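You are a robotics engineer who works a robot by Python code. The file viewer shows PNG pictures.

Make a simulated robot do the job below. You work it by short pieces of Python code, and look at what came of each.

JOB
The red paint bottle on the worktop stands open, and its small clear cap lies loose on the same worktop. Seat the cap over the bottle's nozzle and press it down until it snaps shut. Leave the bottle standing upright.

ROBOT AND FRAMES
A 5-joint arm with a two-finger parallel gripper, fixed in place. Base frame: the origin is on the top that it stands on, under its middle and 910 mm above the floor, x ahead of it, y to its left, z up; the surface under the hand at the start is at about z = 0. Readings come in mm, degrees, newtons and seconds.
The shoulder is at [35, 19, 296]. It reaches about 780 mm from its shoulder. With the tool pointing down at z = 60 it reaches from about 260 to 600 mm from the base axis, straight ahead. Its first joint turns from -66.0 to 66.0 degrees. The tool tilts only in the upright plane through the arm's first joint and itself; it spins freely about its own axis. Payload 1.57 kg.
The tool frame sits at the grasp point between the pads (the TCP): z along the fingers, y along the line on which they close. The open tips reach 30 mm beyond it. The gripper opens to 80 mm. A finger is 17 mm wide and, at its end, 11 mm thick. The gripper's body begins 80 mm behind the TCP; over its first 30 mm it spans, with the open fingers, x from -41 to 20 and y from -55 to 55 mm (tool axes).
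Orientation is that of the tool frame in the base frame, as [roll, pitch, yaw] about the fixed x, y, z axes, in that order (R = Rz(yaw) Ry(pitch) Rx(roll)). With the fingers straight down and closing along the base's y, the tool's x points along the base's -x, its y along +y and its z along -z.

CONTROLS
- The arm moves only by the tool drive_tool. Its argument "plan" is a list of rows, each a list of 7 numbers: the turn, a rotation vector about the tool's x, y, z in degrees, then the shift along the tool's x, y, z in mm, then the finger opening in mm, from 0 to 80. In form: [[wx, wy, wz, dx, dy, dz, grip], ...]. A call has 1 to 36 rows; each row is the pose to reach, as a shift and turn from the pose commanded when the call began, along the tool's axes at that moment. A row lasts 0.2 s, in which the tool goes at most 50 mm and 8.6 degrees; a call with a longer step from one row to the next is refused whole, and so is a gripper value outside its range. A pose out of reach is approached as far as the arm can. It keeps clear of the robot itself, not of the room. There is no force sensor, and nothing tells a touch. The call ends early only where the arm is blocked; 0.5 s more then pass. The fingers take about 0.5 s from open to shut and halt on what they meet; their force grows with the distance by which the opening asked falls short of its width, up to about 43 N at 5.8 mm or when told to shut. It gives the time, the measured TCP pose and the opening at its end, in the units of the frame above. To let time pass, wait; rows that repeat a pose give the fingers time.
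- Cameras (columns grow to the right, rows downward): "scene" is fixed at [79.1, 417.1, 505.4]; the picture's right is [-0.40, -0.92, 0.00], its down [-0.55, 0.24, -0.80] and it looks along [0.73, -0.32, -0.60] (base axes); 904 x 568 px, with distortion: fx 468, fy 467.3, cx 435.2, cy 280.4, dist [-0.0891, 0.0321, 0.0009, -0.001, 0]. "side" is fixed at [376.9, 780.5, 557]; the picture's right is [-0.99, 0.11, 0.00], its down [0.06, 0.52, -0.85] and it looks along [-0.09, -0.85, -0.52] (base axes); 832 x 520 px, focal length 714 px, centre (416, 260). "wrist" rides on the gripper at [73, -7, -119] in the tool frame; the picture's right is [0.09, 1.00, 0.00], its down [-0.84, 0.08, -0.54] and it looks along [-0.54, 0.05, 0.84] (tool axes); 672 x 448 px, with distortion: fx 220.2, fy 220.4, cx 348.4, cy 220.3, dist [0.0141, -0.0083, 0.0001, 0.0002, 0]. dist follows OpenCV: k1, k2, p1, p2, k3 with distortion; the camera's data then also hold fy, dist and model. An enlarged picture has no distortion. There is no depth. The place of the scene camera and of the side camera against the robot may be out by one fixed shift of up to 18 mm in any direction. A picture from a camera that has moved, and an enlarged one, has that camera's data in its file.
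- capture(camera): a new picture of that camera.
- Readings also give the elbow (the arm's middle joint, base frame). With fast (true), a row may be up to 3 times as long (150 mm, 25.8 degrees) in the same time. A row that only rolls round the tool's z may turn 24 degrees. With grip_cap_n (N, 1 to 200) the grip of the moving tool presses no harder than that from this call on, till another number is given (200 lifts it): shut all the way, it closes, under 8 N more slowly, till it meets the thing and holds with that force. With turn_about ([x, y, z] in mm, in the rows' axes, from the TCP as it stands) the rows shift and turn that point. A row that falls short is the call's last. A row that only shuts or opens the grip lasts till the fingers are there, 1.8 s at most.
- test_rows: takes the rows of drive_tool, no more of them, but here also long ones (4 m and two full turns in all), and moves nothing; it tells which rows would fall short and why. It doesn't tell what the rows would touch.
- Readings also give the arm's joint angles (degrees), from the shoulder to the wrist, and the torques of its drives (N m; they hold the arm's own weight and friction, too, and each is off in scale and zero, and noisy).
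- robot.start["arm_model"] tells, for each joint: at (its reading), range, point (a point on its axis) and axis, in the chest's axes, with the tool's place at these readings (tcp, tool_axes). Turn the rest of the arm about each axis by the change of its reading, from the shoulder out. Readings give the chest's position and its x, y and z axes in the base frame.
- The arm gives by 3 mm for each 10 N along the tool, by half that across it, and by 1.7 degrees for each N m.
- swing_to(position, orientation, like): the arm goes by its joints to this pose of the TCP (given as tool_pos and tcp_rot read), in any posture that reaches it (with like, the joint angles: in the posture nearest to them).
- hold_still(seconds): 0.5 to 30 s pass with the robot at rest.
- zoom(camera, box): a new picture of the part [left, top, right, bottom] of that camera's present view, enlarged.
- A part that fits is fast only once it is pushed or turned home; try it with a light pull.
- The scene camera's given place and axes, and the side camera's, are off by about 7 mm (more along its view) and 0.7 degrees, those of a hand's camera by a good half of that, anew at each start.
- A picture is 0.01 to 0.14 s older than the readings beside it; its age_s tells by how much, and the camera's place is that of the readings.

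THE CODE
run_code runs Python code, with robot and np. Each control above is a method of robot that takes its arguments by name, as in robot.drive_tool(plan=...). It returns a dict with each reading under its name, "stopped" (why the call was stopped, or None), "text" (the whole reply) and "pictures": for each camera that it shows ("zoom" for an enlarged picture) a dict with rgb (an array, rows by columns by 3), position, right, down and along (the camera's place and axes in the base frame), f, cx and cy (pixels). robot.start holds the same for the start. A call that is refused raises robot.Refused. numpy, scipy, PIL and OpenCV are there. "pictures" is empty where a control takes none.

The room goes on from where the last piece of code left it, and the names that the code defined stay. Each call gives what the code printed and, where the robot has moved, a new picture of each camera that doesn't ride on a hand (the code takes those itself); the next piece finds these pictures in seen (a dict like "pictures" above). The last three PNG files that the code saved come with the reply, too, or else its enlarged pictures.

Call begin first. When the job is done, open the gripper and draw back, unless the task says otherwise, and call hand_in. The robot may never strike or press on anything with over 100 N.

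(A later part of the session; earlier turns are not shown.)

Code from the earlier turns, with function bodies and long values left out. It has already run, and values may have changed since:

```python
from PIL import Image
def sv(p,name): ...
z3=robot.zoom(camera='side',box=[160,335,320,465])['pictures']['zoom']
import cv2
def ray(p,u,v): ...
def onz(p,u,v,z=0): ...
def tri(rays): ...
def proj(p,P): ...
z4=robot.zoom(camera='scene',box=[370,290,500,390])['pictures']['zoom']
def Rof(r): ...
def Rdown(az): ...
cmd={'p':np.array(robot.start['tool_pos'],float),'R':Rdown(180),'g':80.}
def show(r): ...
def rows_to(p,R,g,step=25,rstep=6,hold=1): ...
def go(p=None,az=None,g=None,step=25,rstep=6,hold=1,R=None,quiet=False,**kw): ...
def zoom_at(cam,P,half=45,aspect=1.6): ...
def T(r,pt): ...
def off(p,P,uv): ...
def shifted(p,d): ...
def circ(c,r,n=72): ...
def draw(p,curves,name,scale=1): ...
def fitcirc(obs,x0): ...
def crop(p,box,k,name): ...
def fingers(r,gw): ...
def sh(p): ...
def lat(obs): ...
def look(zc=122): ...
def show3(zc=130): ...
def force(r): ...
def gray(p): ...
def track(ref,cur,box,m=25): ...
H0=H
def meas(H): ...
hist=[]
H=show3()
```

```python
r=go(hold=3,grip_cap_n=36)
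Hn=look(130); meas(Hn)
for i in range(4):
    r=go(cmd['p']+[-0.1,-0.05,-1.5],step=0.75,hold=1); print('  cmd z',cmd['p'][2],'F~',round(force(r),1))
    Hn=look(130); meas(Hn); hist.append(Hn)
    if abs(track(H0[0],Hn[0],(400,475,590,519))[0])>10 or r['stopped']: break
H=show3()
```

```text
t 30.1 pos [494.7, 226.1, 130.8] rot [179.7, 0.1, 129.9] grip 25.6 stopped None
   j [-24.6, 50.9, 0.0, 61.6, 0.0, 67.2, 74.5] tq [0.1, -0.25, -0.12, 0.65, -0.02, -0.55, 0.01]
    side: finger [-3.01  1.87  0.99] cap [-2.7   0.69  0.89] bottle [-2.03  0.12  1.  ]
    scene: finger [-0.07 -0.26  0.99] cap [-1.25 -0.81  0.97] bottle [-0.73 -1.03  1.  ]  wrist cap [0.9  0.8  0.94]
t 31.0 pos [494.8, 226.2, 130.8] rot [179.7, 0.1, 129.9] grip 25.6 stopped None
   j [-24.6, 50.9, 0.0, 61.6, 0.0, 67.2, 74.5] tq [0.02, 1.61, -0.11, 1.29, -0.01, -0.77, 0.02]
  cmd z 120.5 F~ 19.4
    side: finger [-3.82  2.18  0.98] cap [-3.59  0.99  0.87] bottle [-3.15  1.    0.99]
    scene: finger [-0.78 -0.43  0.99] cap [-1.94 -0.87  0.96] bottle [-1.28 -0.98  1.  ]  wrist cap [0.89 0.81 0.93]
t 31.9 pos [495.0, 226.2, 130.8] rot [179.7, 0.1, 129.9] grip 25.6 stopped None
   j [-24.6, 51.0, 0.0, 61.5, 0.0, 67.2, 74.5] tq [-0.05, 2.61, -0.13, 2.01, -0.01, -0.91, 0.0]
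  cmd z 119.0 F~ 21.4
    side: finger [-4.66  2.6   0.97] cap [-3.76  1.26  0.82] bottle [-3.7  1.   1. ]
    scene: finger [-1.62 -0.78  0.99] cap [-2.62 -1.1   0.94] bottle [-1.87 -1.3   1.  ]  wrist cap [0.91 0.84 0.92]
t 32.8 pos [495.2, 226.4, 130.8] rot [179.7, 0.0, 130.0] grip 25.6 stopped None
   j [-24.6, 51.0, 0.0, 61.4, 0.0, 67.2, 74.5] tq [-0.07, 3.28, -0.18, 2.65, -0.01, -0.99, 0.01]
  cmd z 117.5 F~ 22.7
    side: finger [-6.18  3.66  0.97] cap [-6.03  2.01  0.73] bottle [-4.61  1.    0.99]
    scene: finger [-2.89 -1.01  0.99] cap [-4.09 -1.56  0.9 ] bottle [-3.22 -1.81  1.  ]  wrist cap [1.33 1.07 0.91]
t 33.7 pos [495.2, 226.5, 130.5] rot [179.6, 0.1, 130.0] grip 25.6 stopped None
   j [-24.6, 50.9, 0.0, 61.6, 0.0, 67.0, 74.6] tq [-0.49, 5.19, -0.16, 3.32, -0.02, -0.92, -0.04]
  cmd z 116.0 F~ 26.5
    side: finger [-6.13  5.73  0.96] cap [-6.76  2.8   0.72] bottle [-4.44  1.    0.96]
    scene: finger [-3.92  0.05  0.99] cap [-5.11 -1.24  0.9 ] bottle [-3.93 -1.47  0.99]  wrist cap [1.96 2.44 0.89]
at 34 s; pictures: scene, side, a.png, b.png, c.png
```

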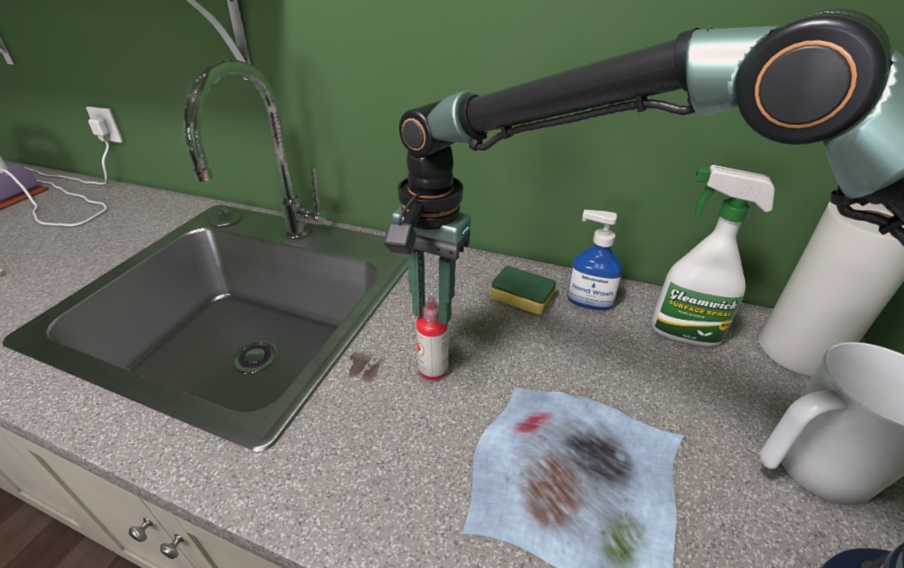

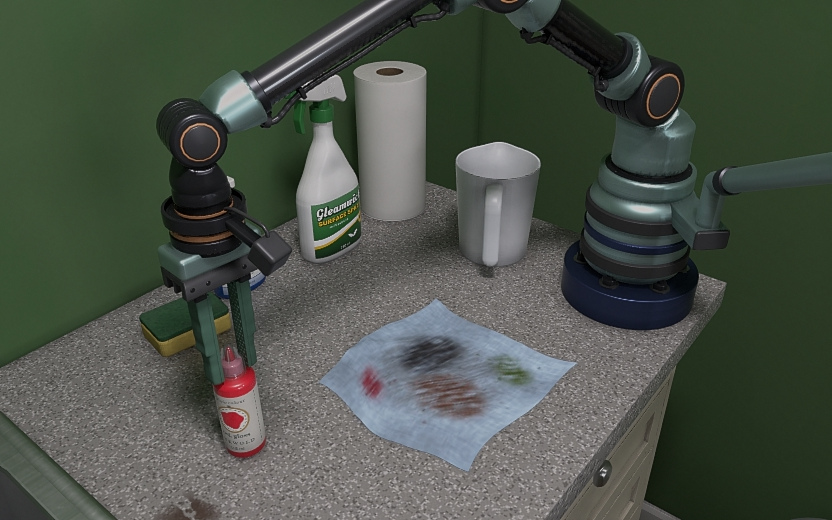

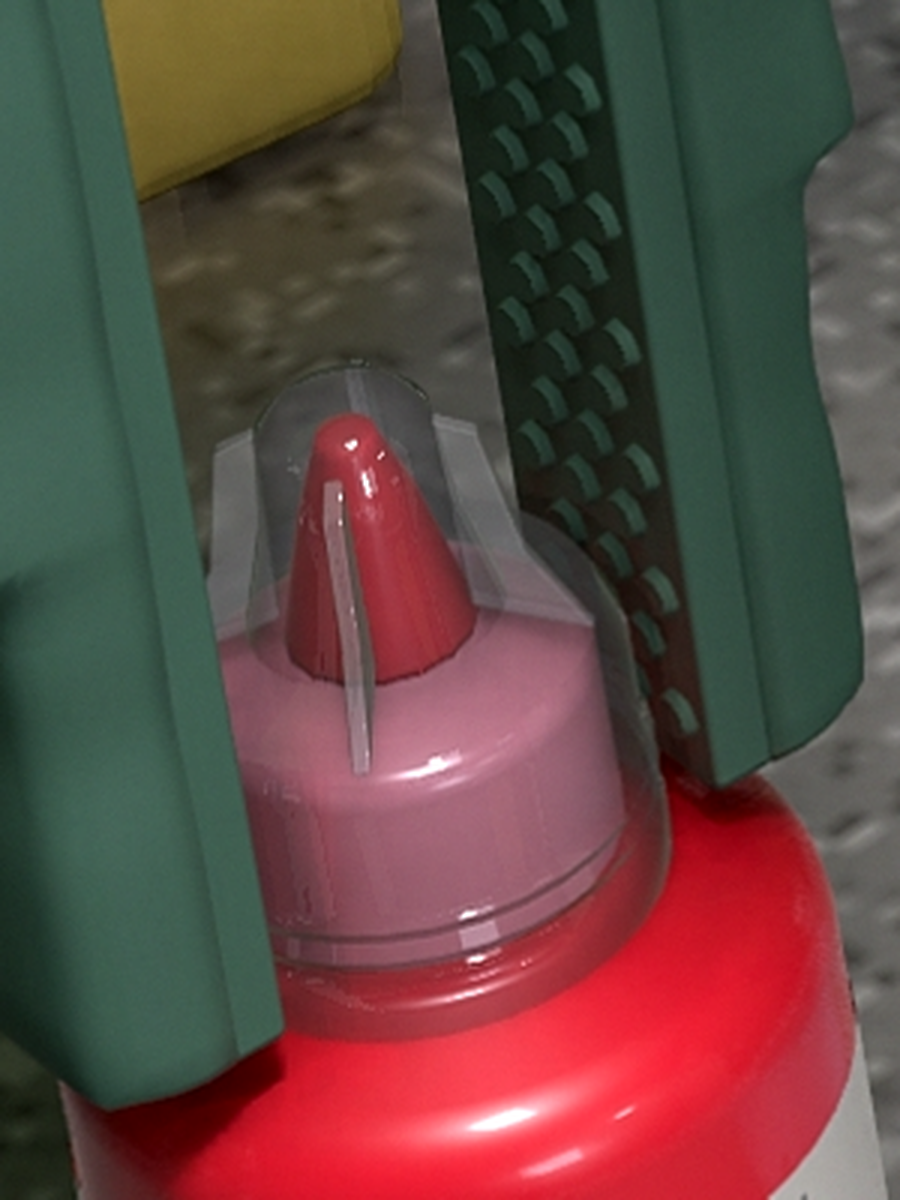

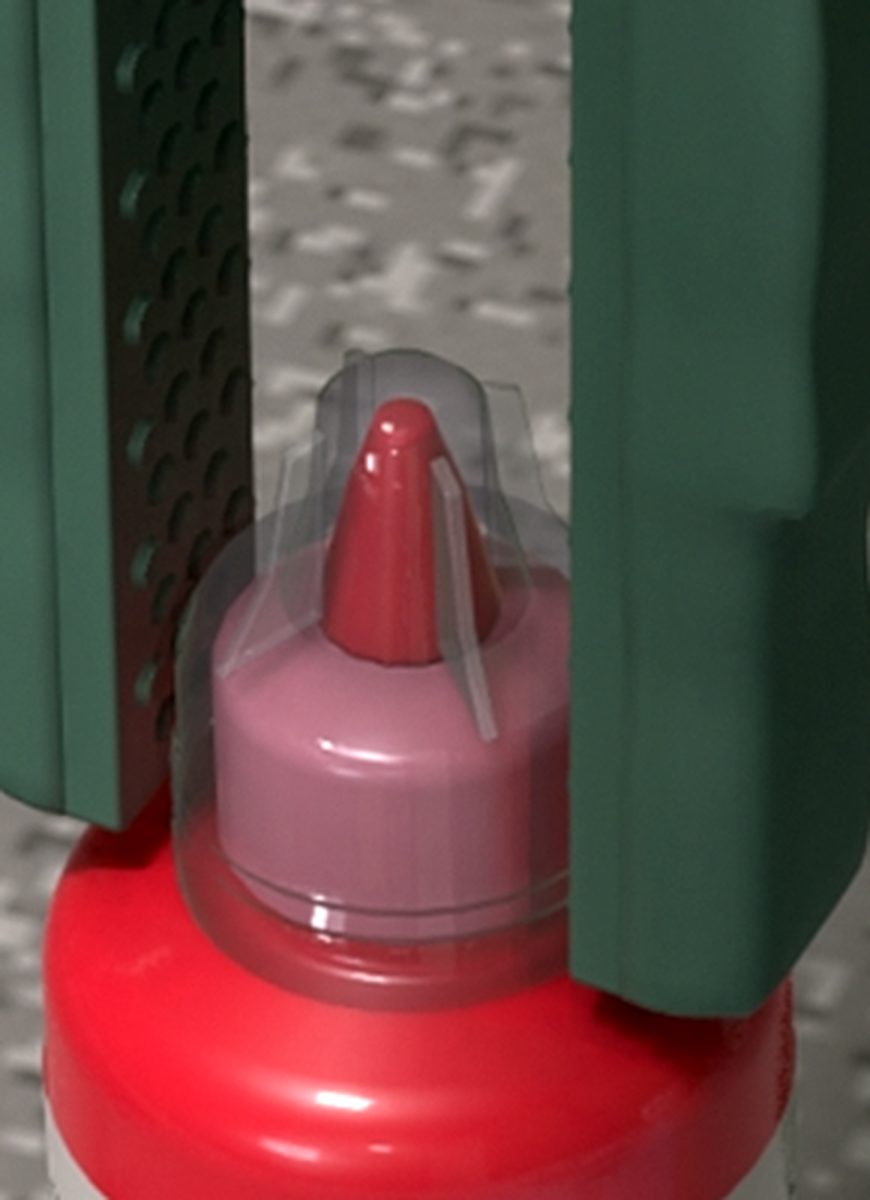

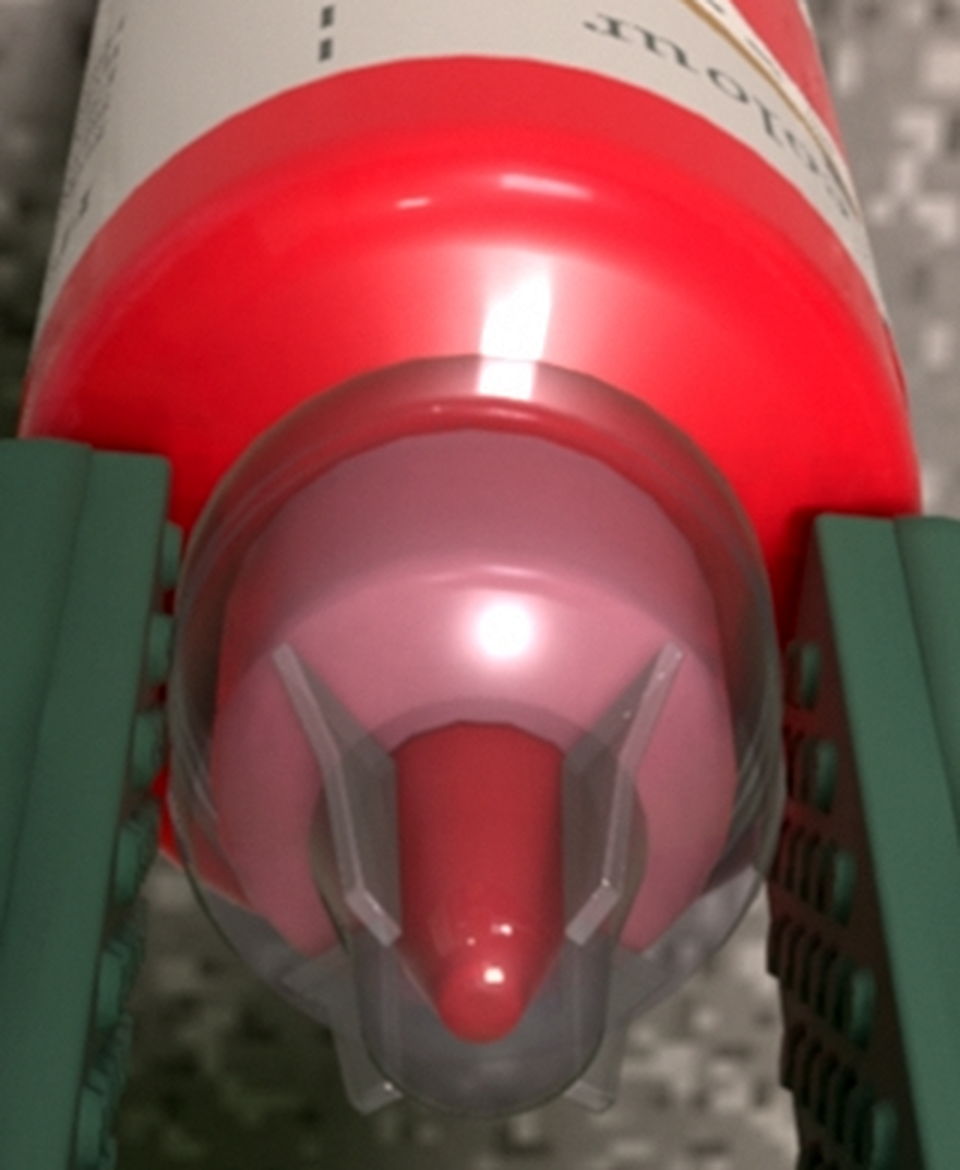

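```python
r=go([494.92,226.53,131],step=2,hold=2); print('F',force(r))
Hn=look(130); meas(Hn)
def whole(): return zoom_at('side',[495,228,65],75)
Wb=whole()
r=go([494.92,226.53,136.5],step=1,hold=2); print('F',force(r))
Hn=look(130); 
print('side finger',track(H0[0],Hn[0],(500,250,590,370),45),'bottle',track(H0[0],Hn[0],(400,475,590,519),45))
print('scene finger',track(H0[1],Hn[1],(312,300,365,415),45),'bottle',track(H0[1],Hn[1],(325,490,585,545),45))
Wa=whole()
Image.fromarray(np.hstack([Wb['rgb'][:,250:600],Wa['rgb'][:,250:600]])).save('a.png')
crop(Hn[0],(290,120,590,520),3,'b.png');crop(Hn[1],(310,140,600,540),3,'c.png')
```

```text
t 36.0 pos [494.7, 226.8, 133.4] rot [179.8, 0.1, 130.0] grip 25.6 stopped None
   j [-24.6, 50.6, 0.0, 61.8, 0.0, 67.3, 74.5] tq [0.13, -6.41, -0.13, -2.83, -0.02, 0.12, 0.04]
F 3.7058823529411775
    side: finger [ 0.11 -5.57  0.95] cap [ 0.63 -1.32  0.72] bottle [ 1.49 -0.7   0.99]
    scene: finger [ 2.52 -5.51  0.98] cap [ 1.42 -8.13  0.79] bottle [1.22 0.18 1.  ]  wrist cap [1.74 2.77 0.9 ]
t 37.7 pos [494.1, 225.5, 136.1] rot [179.8, 0.0, 130.1] grip 25.6 stopped None
   j [-24.6, 50.4, 0.0, 61.5, 0.0, 68.0, 74.5] tq [0.16, -9.07, -0.21, -4.27, -0.01, 0.0, 0.02]
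F -1.5098039215686265
side finger [ -1.03 -24.07   0.95] bottle [  0.96 -18.21   0.99]
scene finger [  4.09 -21.44   0.98] bottle [  3.22 -14.81   0.99]
at 38 s; pictures: scene, side, a.png, b.png, c.png
```

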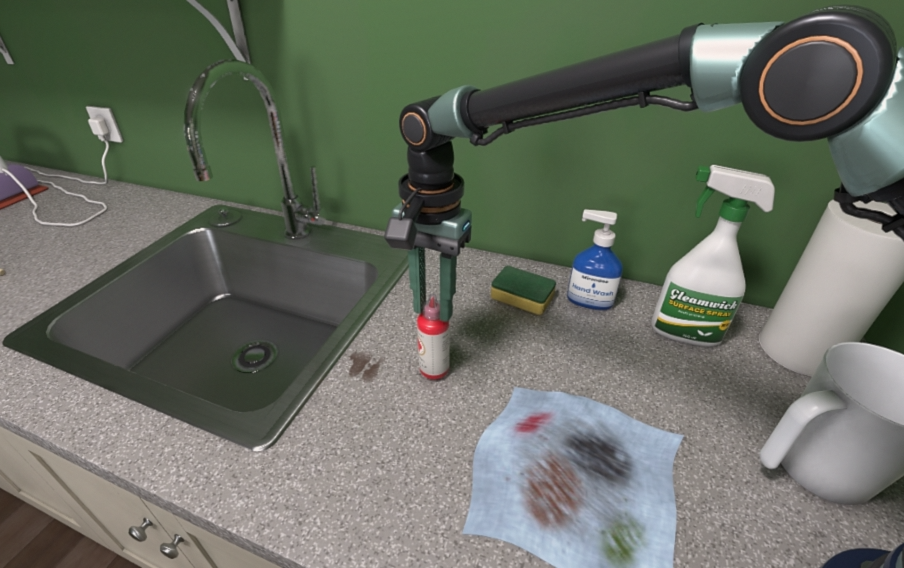

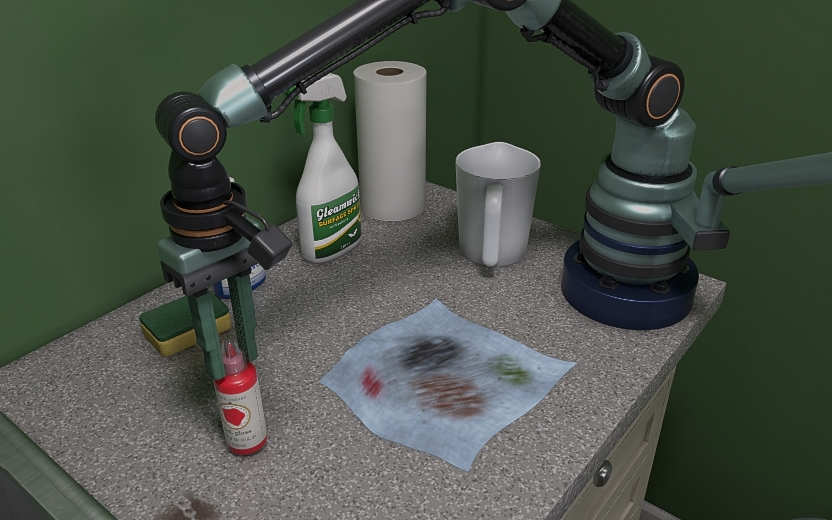

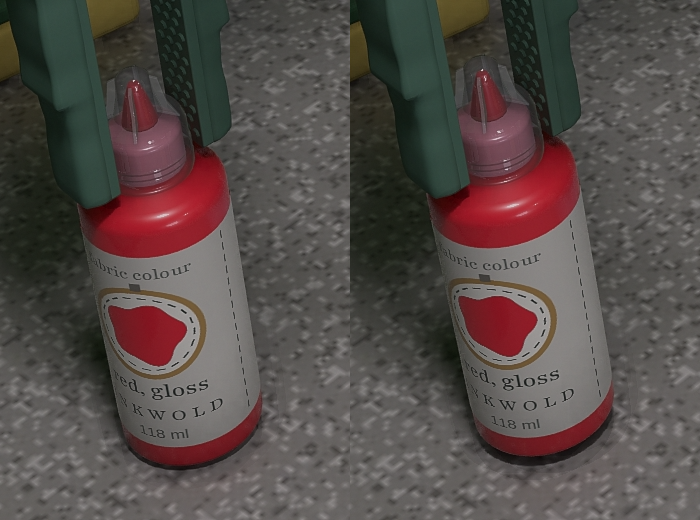

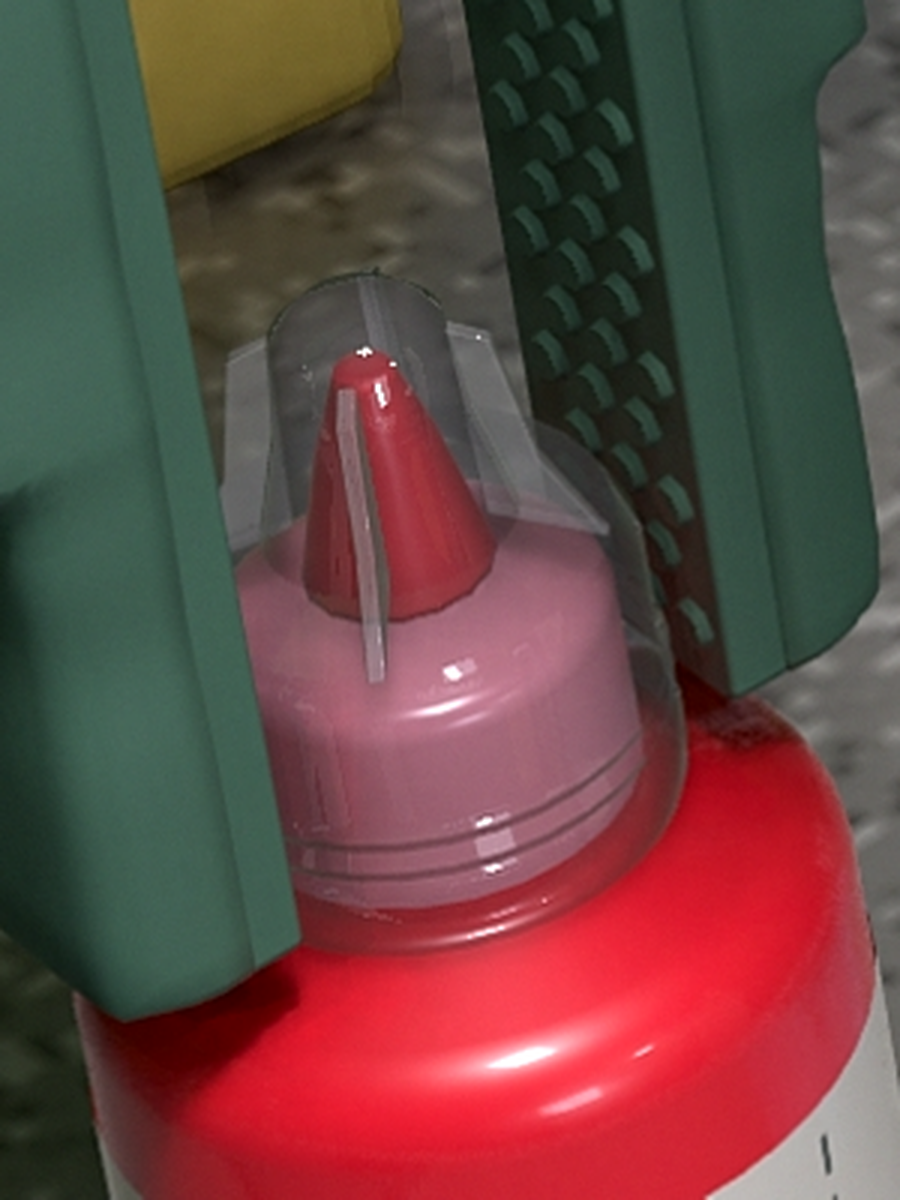

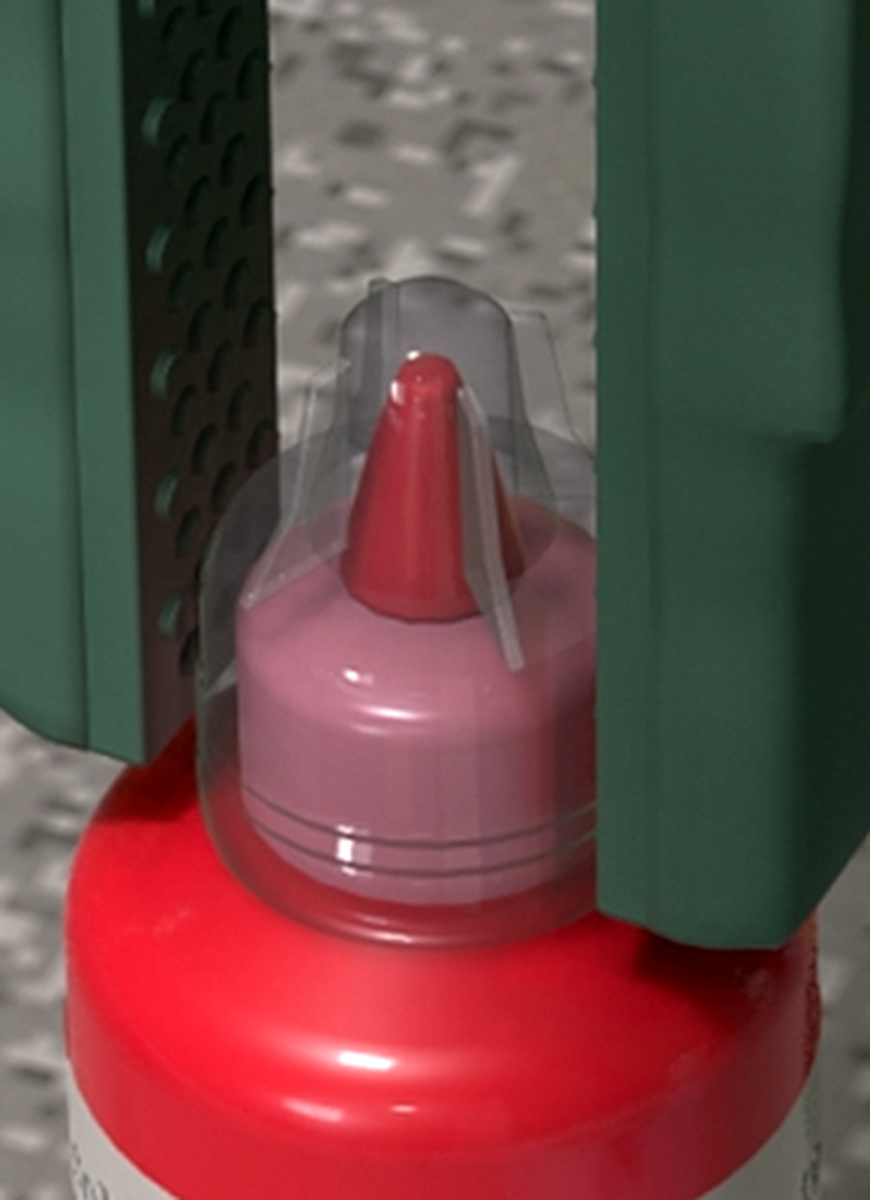

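```python
r=go([494.92,226.53,131.5],step=1,hold=2); print('F',force(r))
Hn=look(130); meas(Hn)
r=go(g=34,hold=3)
r=go(g=60,hold=3)
H=show3(); meas(H)
```

```text
t 39.2 pos [494.3, 225.7, 131.6] rot [179.9, 0.0, 130.1] grip 25.6 stopped None
   j [-24.6, 50.7, 0.0, 61.6, 0.0, 67.6, 74.5] tq [0.17, -7.42, -0.11, -3.2, -0.04, -0.2, 0.02]
F 1.7254901960784328
    side: finger [ 0.82 -8.23  0.95] cap [ 1.06 -3.19  0.61] bottle [ 3.15 -2.85  0.99]
    scene: finger [ 4.08 -6.75  0.99] cap [ 2.86 -9.72  0.77] bottle [3.51 0.03 0.99]  wrist cap [1.8  2.67 0.92]
t 40.6 pos [495.0, 225.8, 132.3] rot [179.9, 0.0, 130.1] grip 33.4 stopped None
   j [-24.6, 50.8, 0.0, 61.6, 0.0, 67.4, 74.5] tq [0.24, -8.61, -0.1, -3.81, -0.01, -0.01, 0.0]
t 41.8 pos [495.0, 225.8, 132.3] rot [179.9, 0.0, 130.1] grip 59.7 stopped None
   j [-24.6, 50.8, 0.0, 61.6, 0.0, 67.4, 74.5] tq [0.15, -8.74, -0.12, -3.9, -0.01, -0.02, 0.05]
    side: finger [-0.92 25.    0.13] cap [ 1.93 -1.41  0.55] bottle [ 5.67 -3.38  0.99]
    scene: finger [25.   13.73  0.32] cap [ 6.87 -7.41  0.81] bottle [5.91 1.88 0.99]  wrist cap [19.25 12.92  0.76]
at 42 s; pictures: scene, side, a.png, b.png, c.png
```

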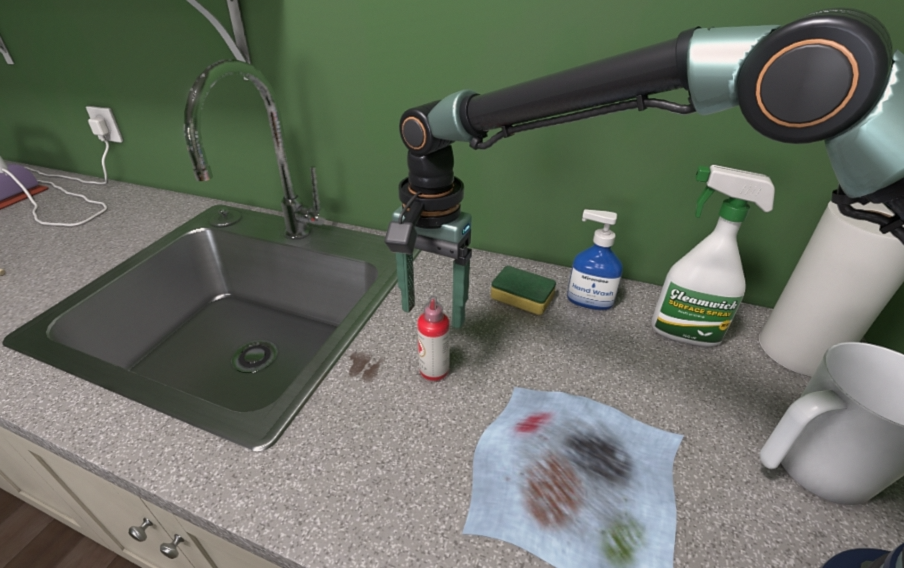

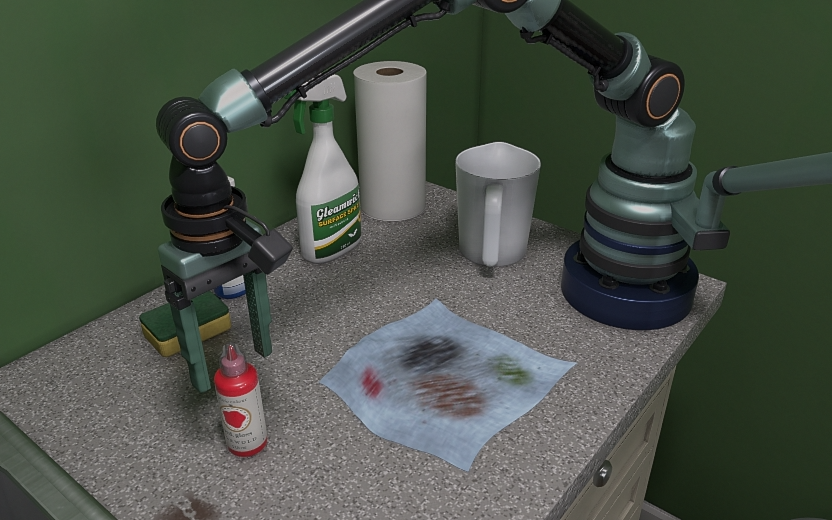

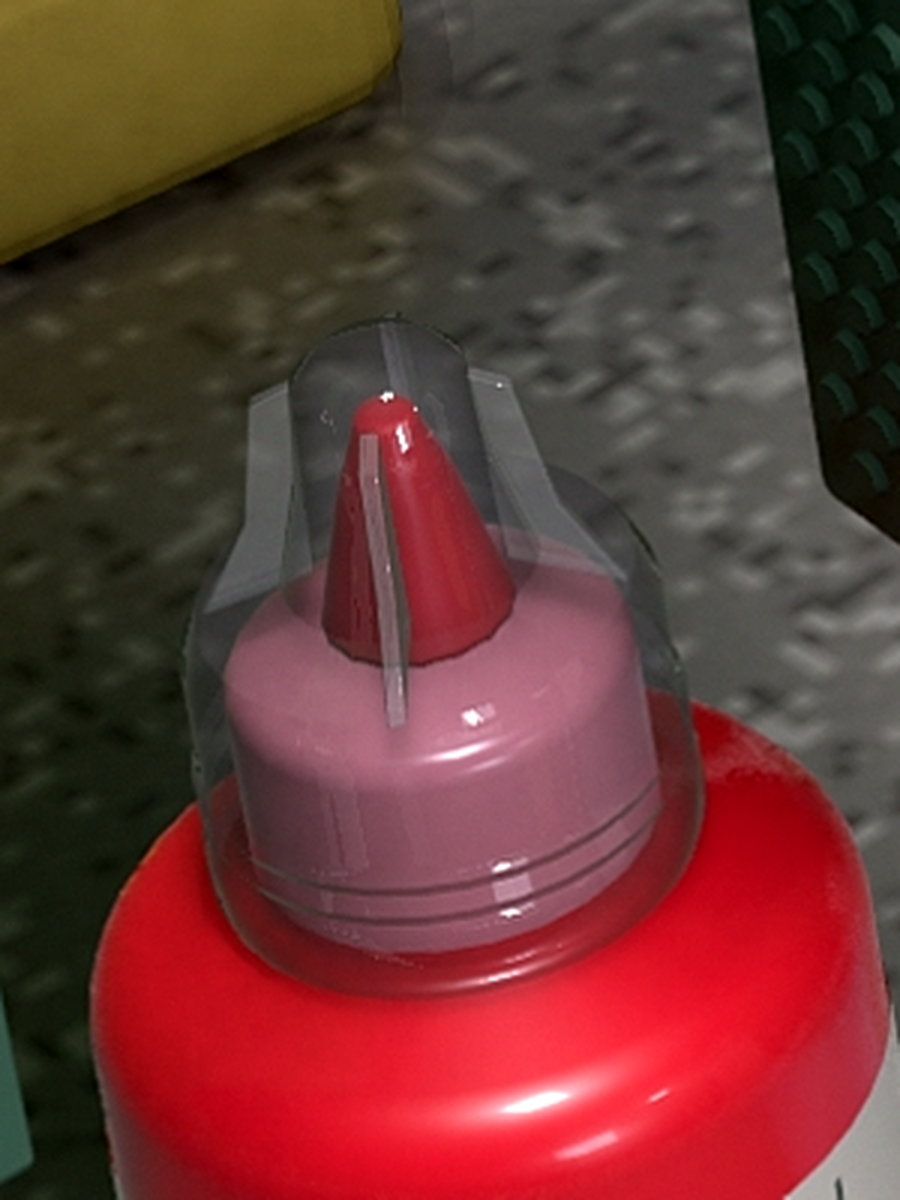

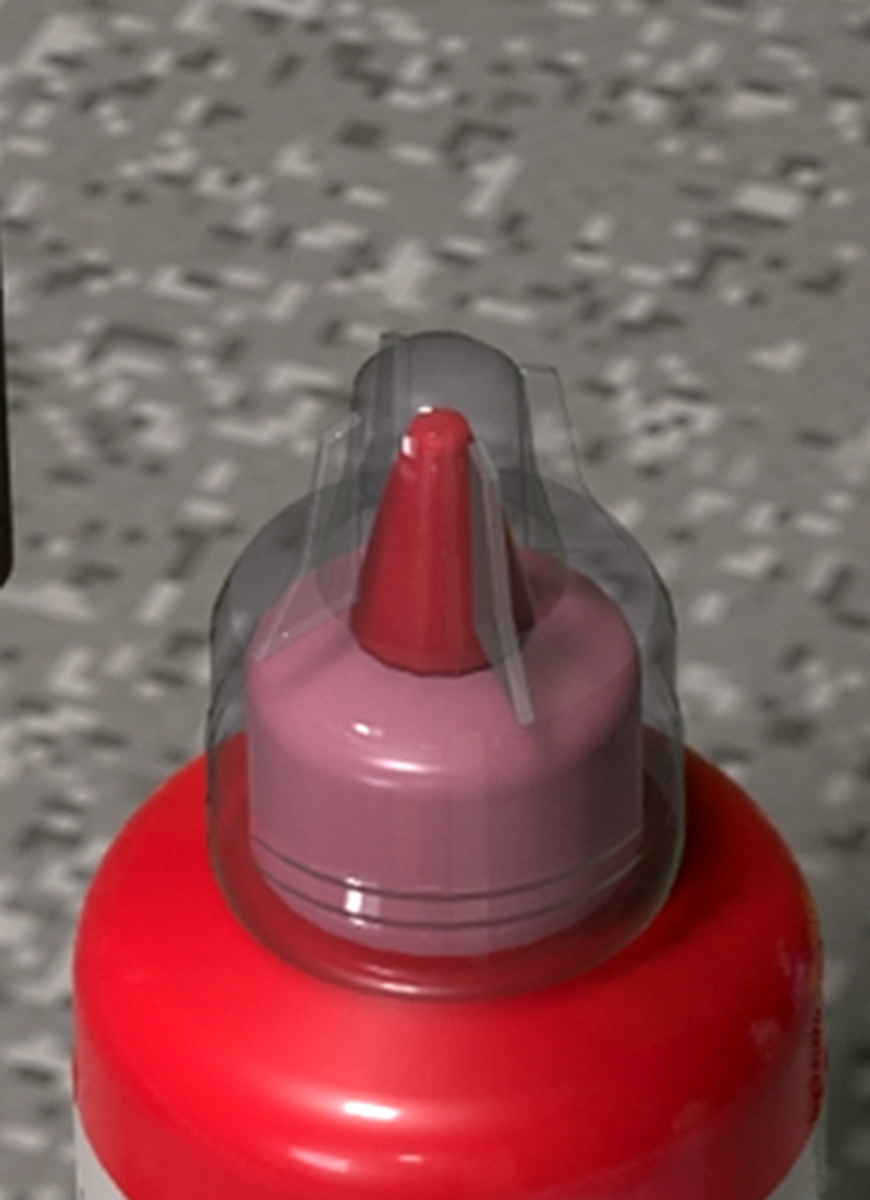

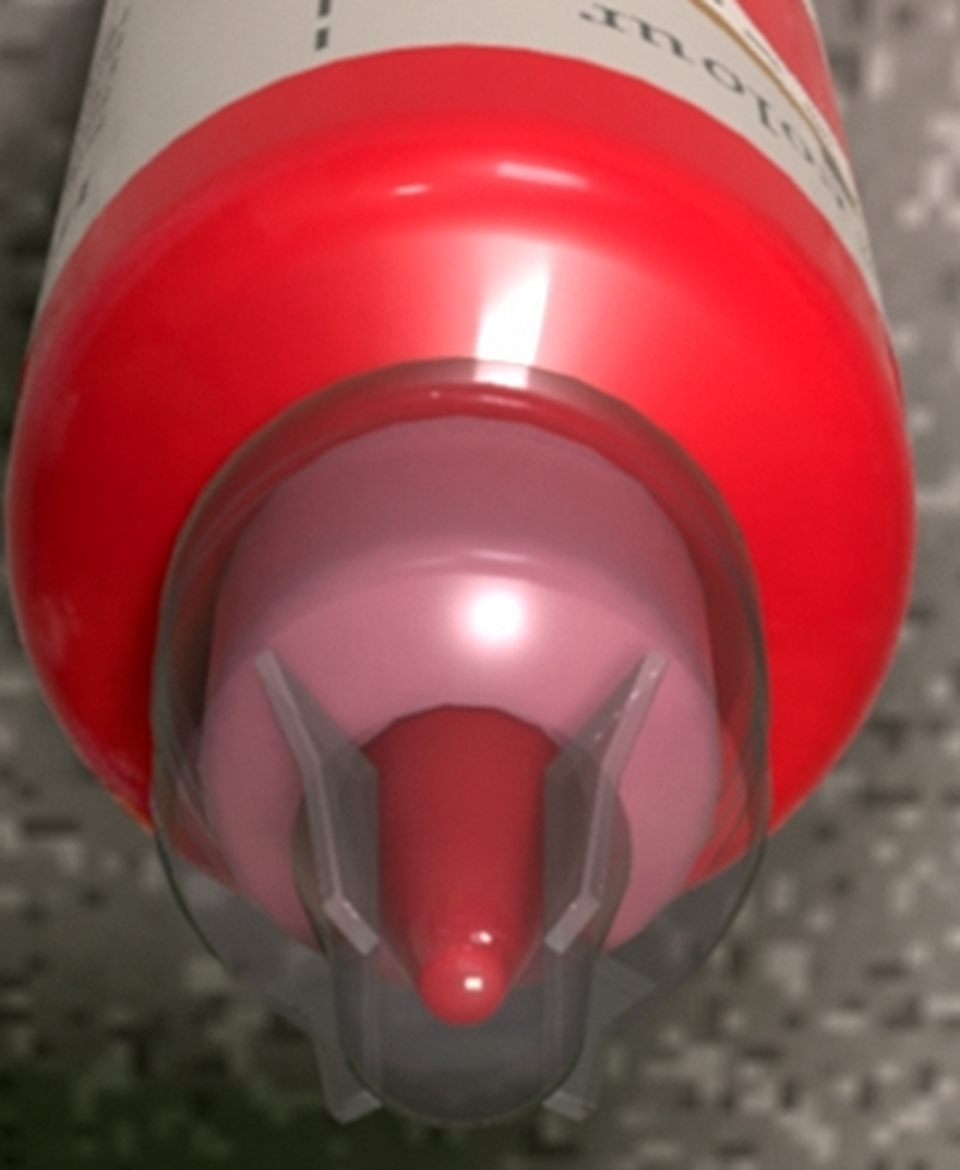

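```python
go(g=80,hold=2)
go(cmd['p']+[0,0,100],step=15,hold=0)
go([380,185,300],step=25,hold=1)
r=robot.hold_still(seconds=2); show(r)
Z1=robot.zoom(camera='side',box=[160,335,320,465])['pictures']['zoom']; Z2=robot.zoom(camera='scene',box=[370,290,500,390])['pictures']['zoom']
sv(Z1,'a.png');sv(Z2,'b.png')
print('bottle body shift px side',track(z3,Z1,(330,260,510,470)),'scene',track(z4,Z2,(360,230,520,490)))
```

```text
t 42.8 pos [495.0, 225.8, 132.3] rot [179.9, 0.0, 130.1] grip 79.8 stopped None
   j [-24.6, 50.8, 0.0, 61.6, 0.0, 67.4, 74.5] tq [0.16, -8.46, -0.14, -3.75, -0.01, 0.01, 0.02]
t 44.6 pos [494.4, 226.4, 232.4] rot [179.9, 0.0, 130.1] grip 79.8 stopped None
   j [-24.6, 45.4, 0.0, 51.5, 0.0, 83.0, 74.5] tq [-0.15, -7.72, -0.25, -4.33, -0.01, 0.02, 0.02]
t 46.2 pos [378.3, 184.8, 300.1] rot [179.7, 0.1, 130.1] grip 79.8 stopped None
   j [-26.0, 12.3, 0.0, 87.2, 0.0, 80.1, 76.0] tq [0.14, -5.15, -0.15, -4.25, -0.02, 0.09, 0.04]
t 48.2 pos [379.6, 184.6, 300.7] rot [179.9, 0.0, 130.1] grip 79.8 stopped None
   j [-26.0, 12.6, 0.0, 86.9, 0.0, 80.3, 75.9] tq [0.14, -5.59, -0.07, -4.0, -0.03, 0.0, 0.02]
bottle body shift px side [ 4.7  -1.34  0.95] scene [3.65 2.59 0.98]
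at 48 s; pictures: scene, side, a.png, b.png
```

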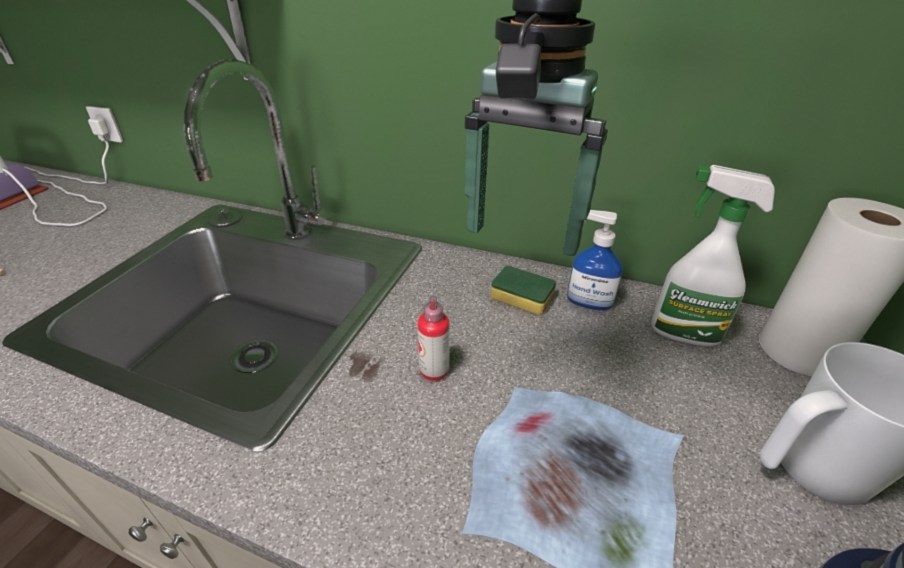

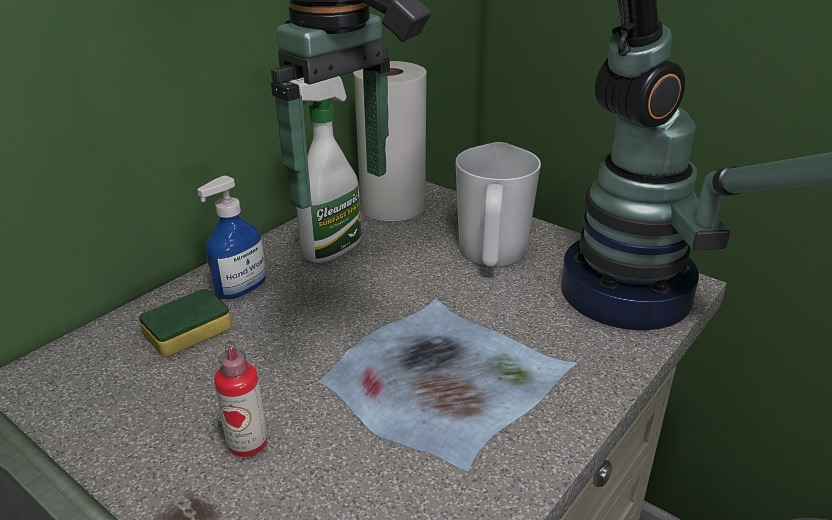

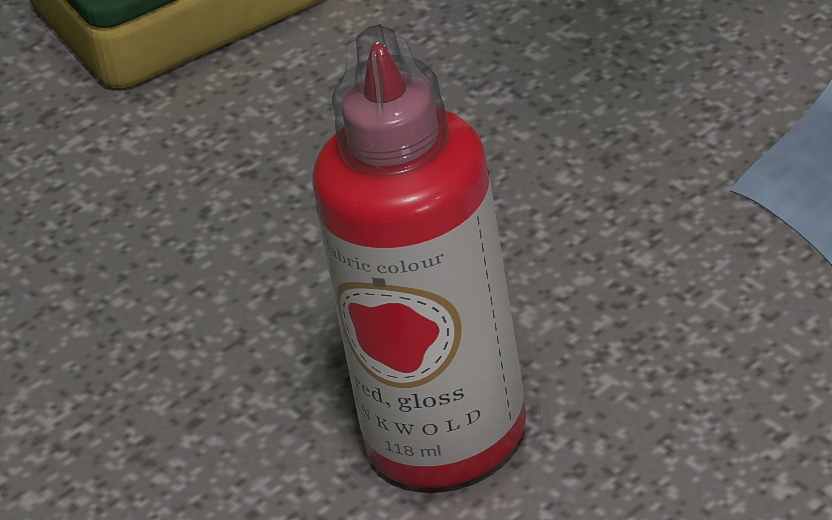

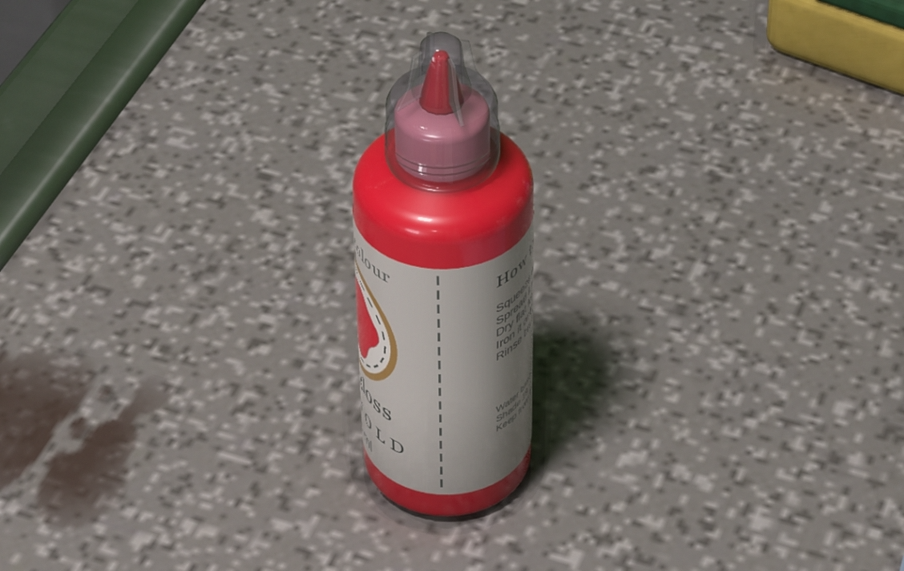

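Request:
hand_in()

```text
Handed in.
```

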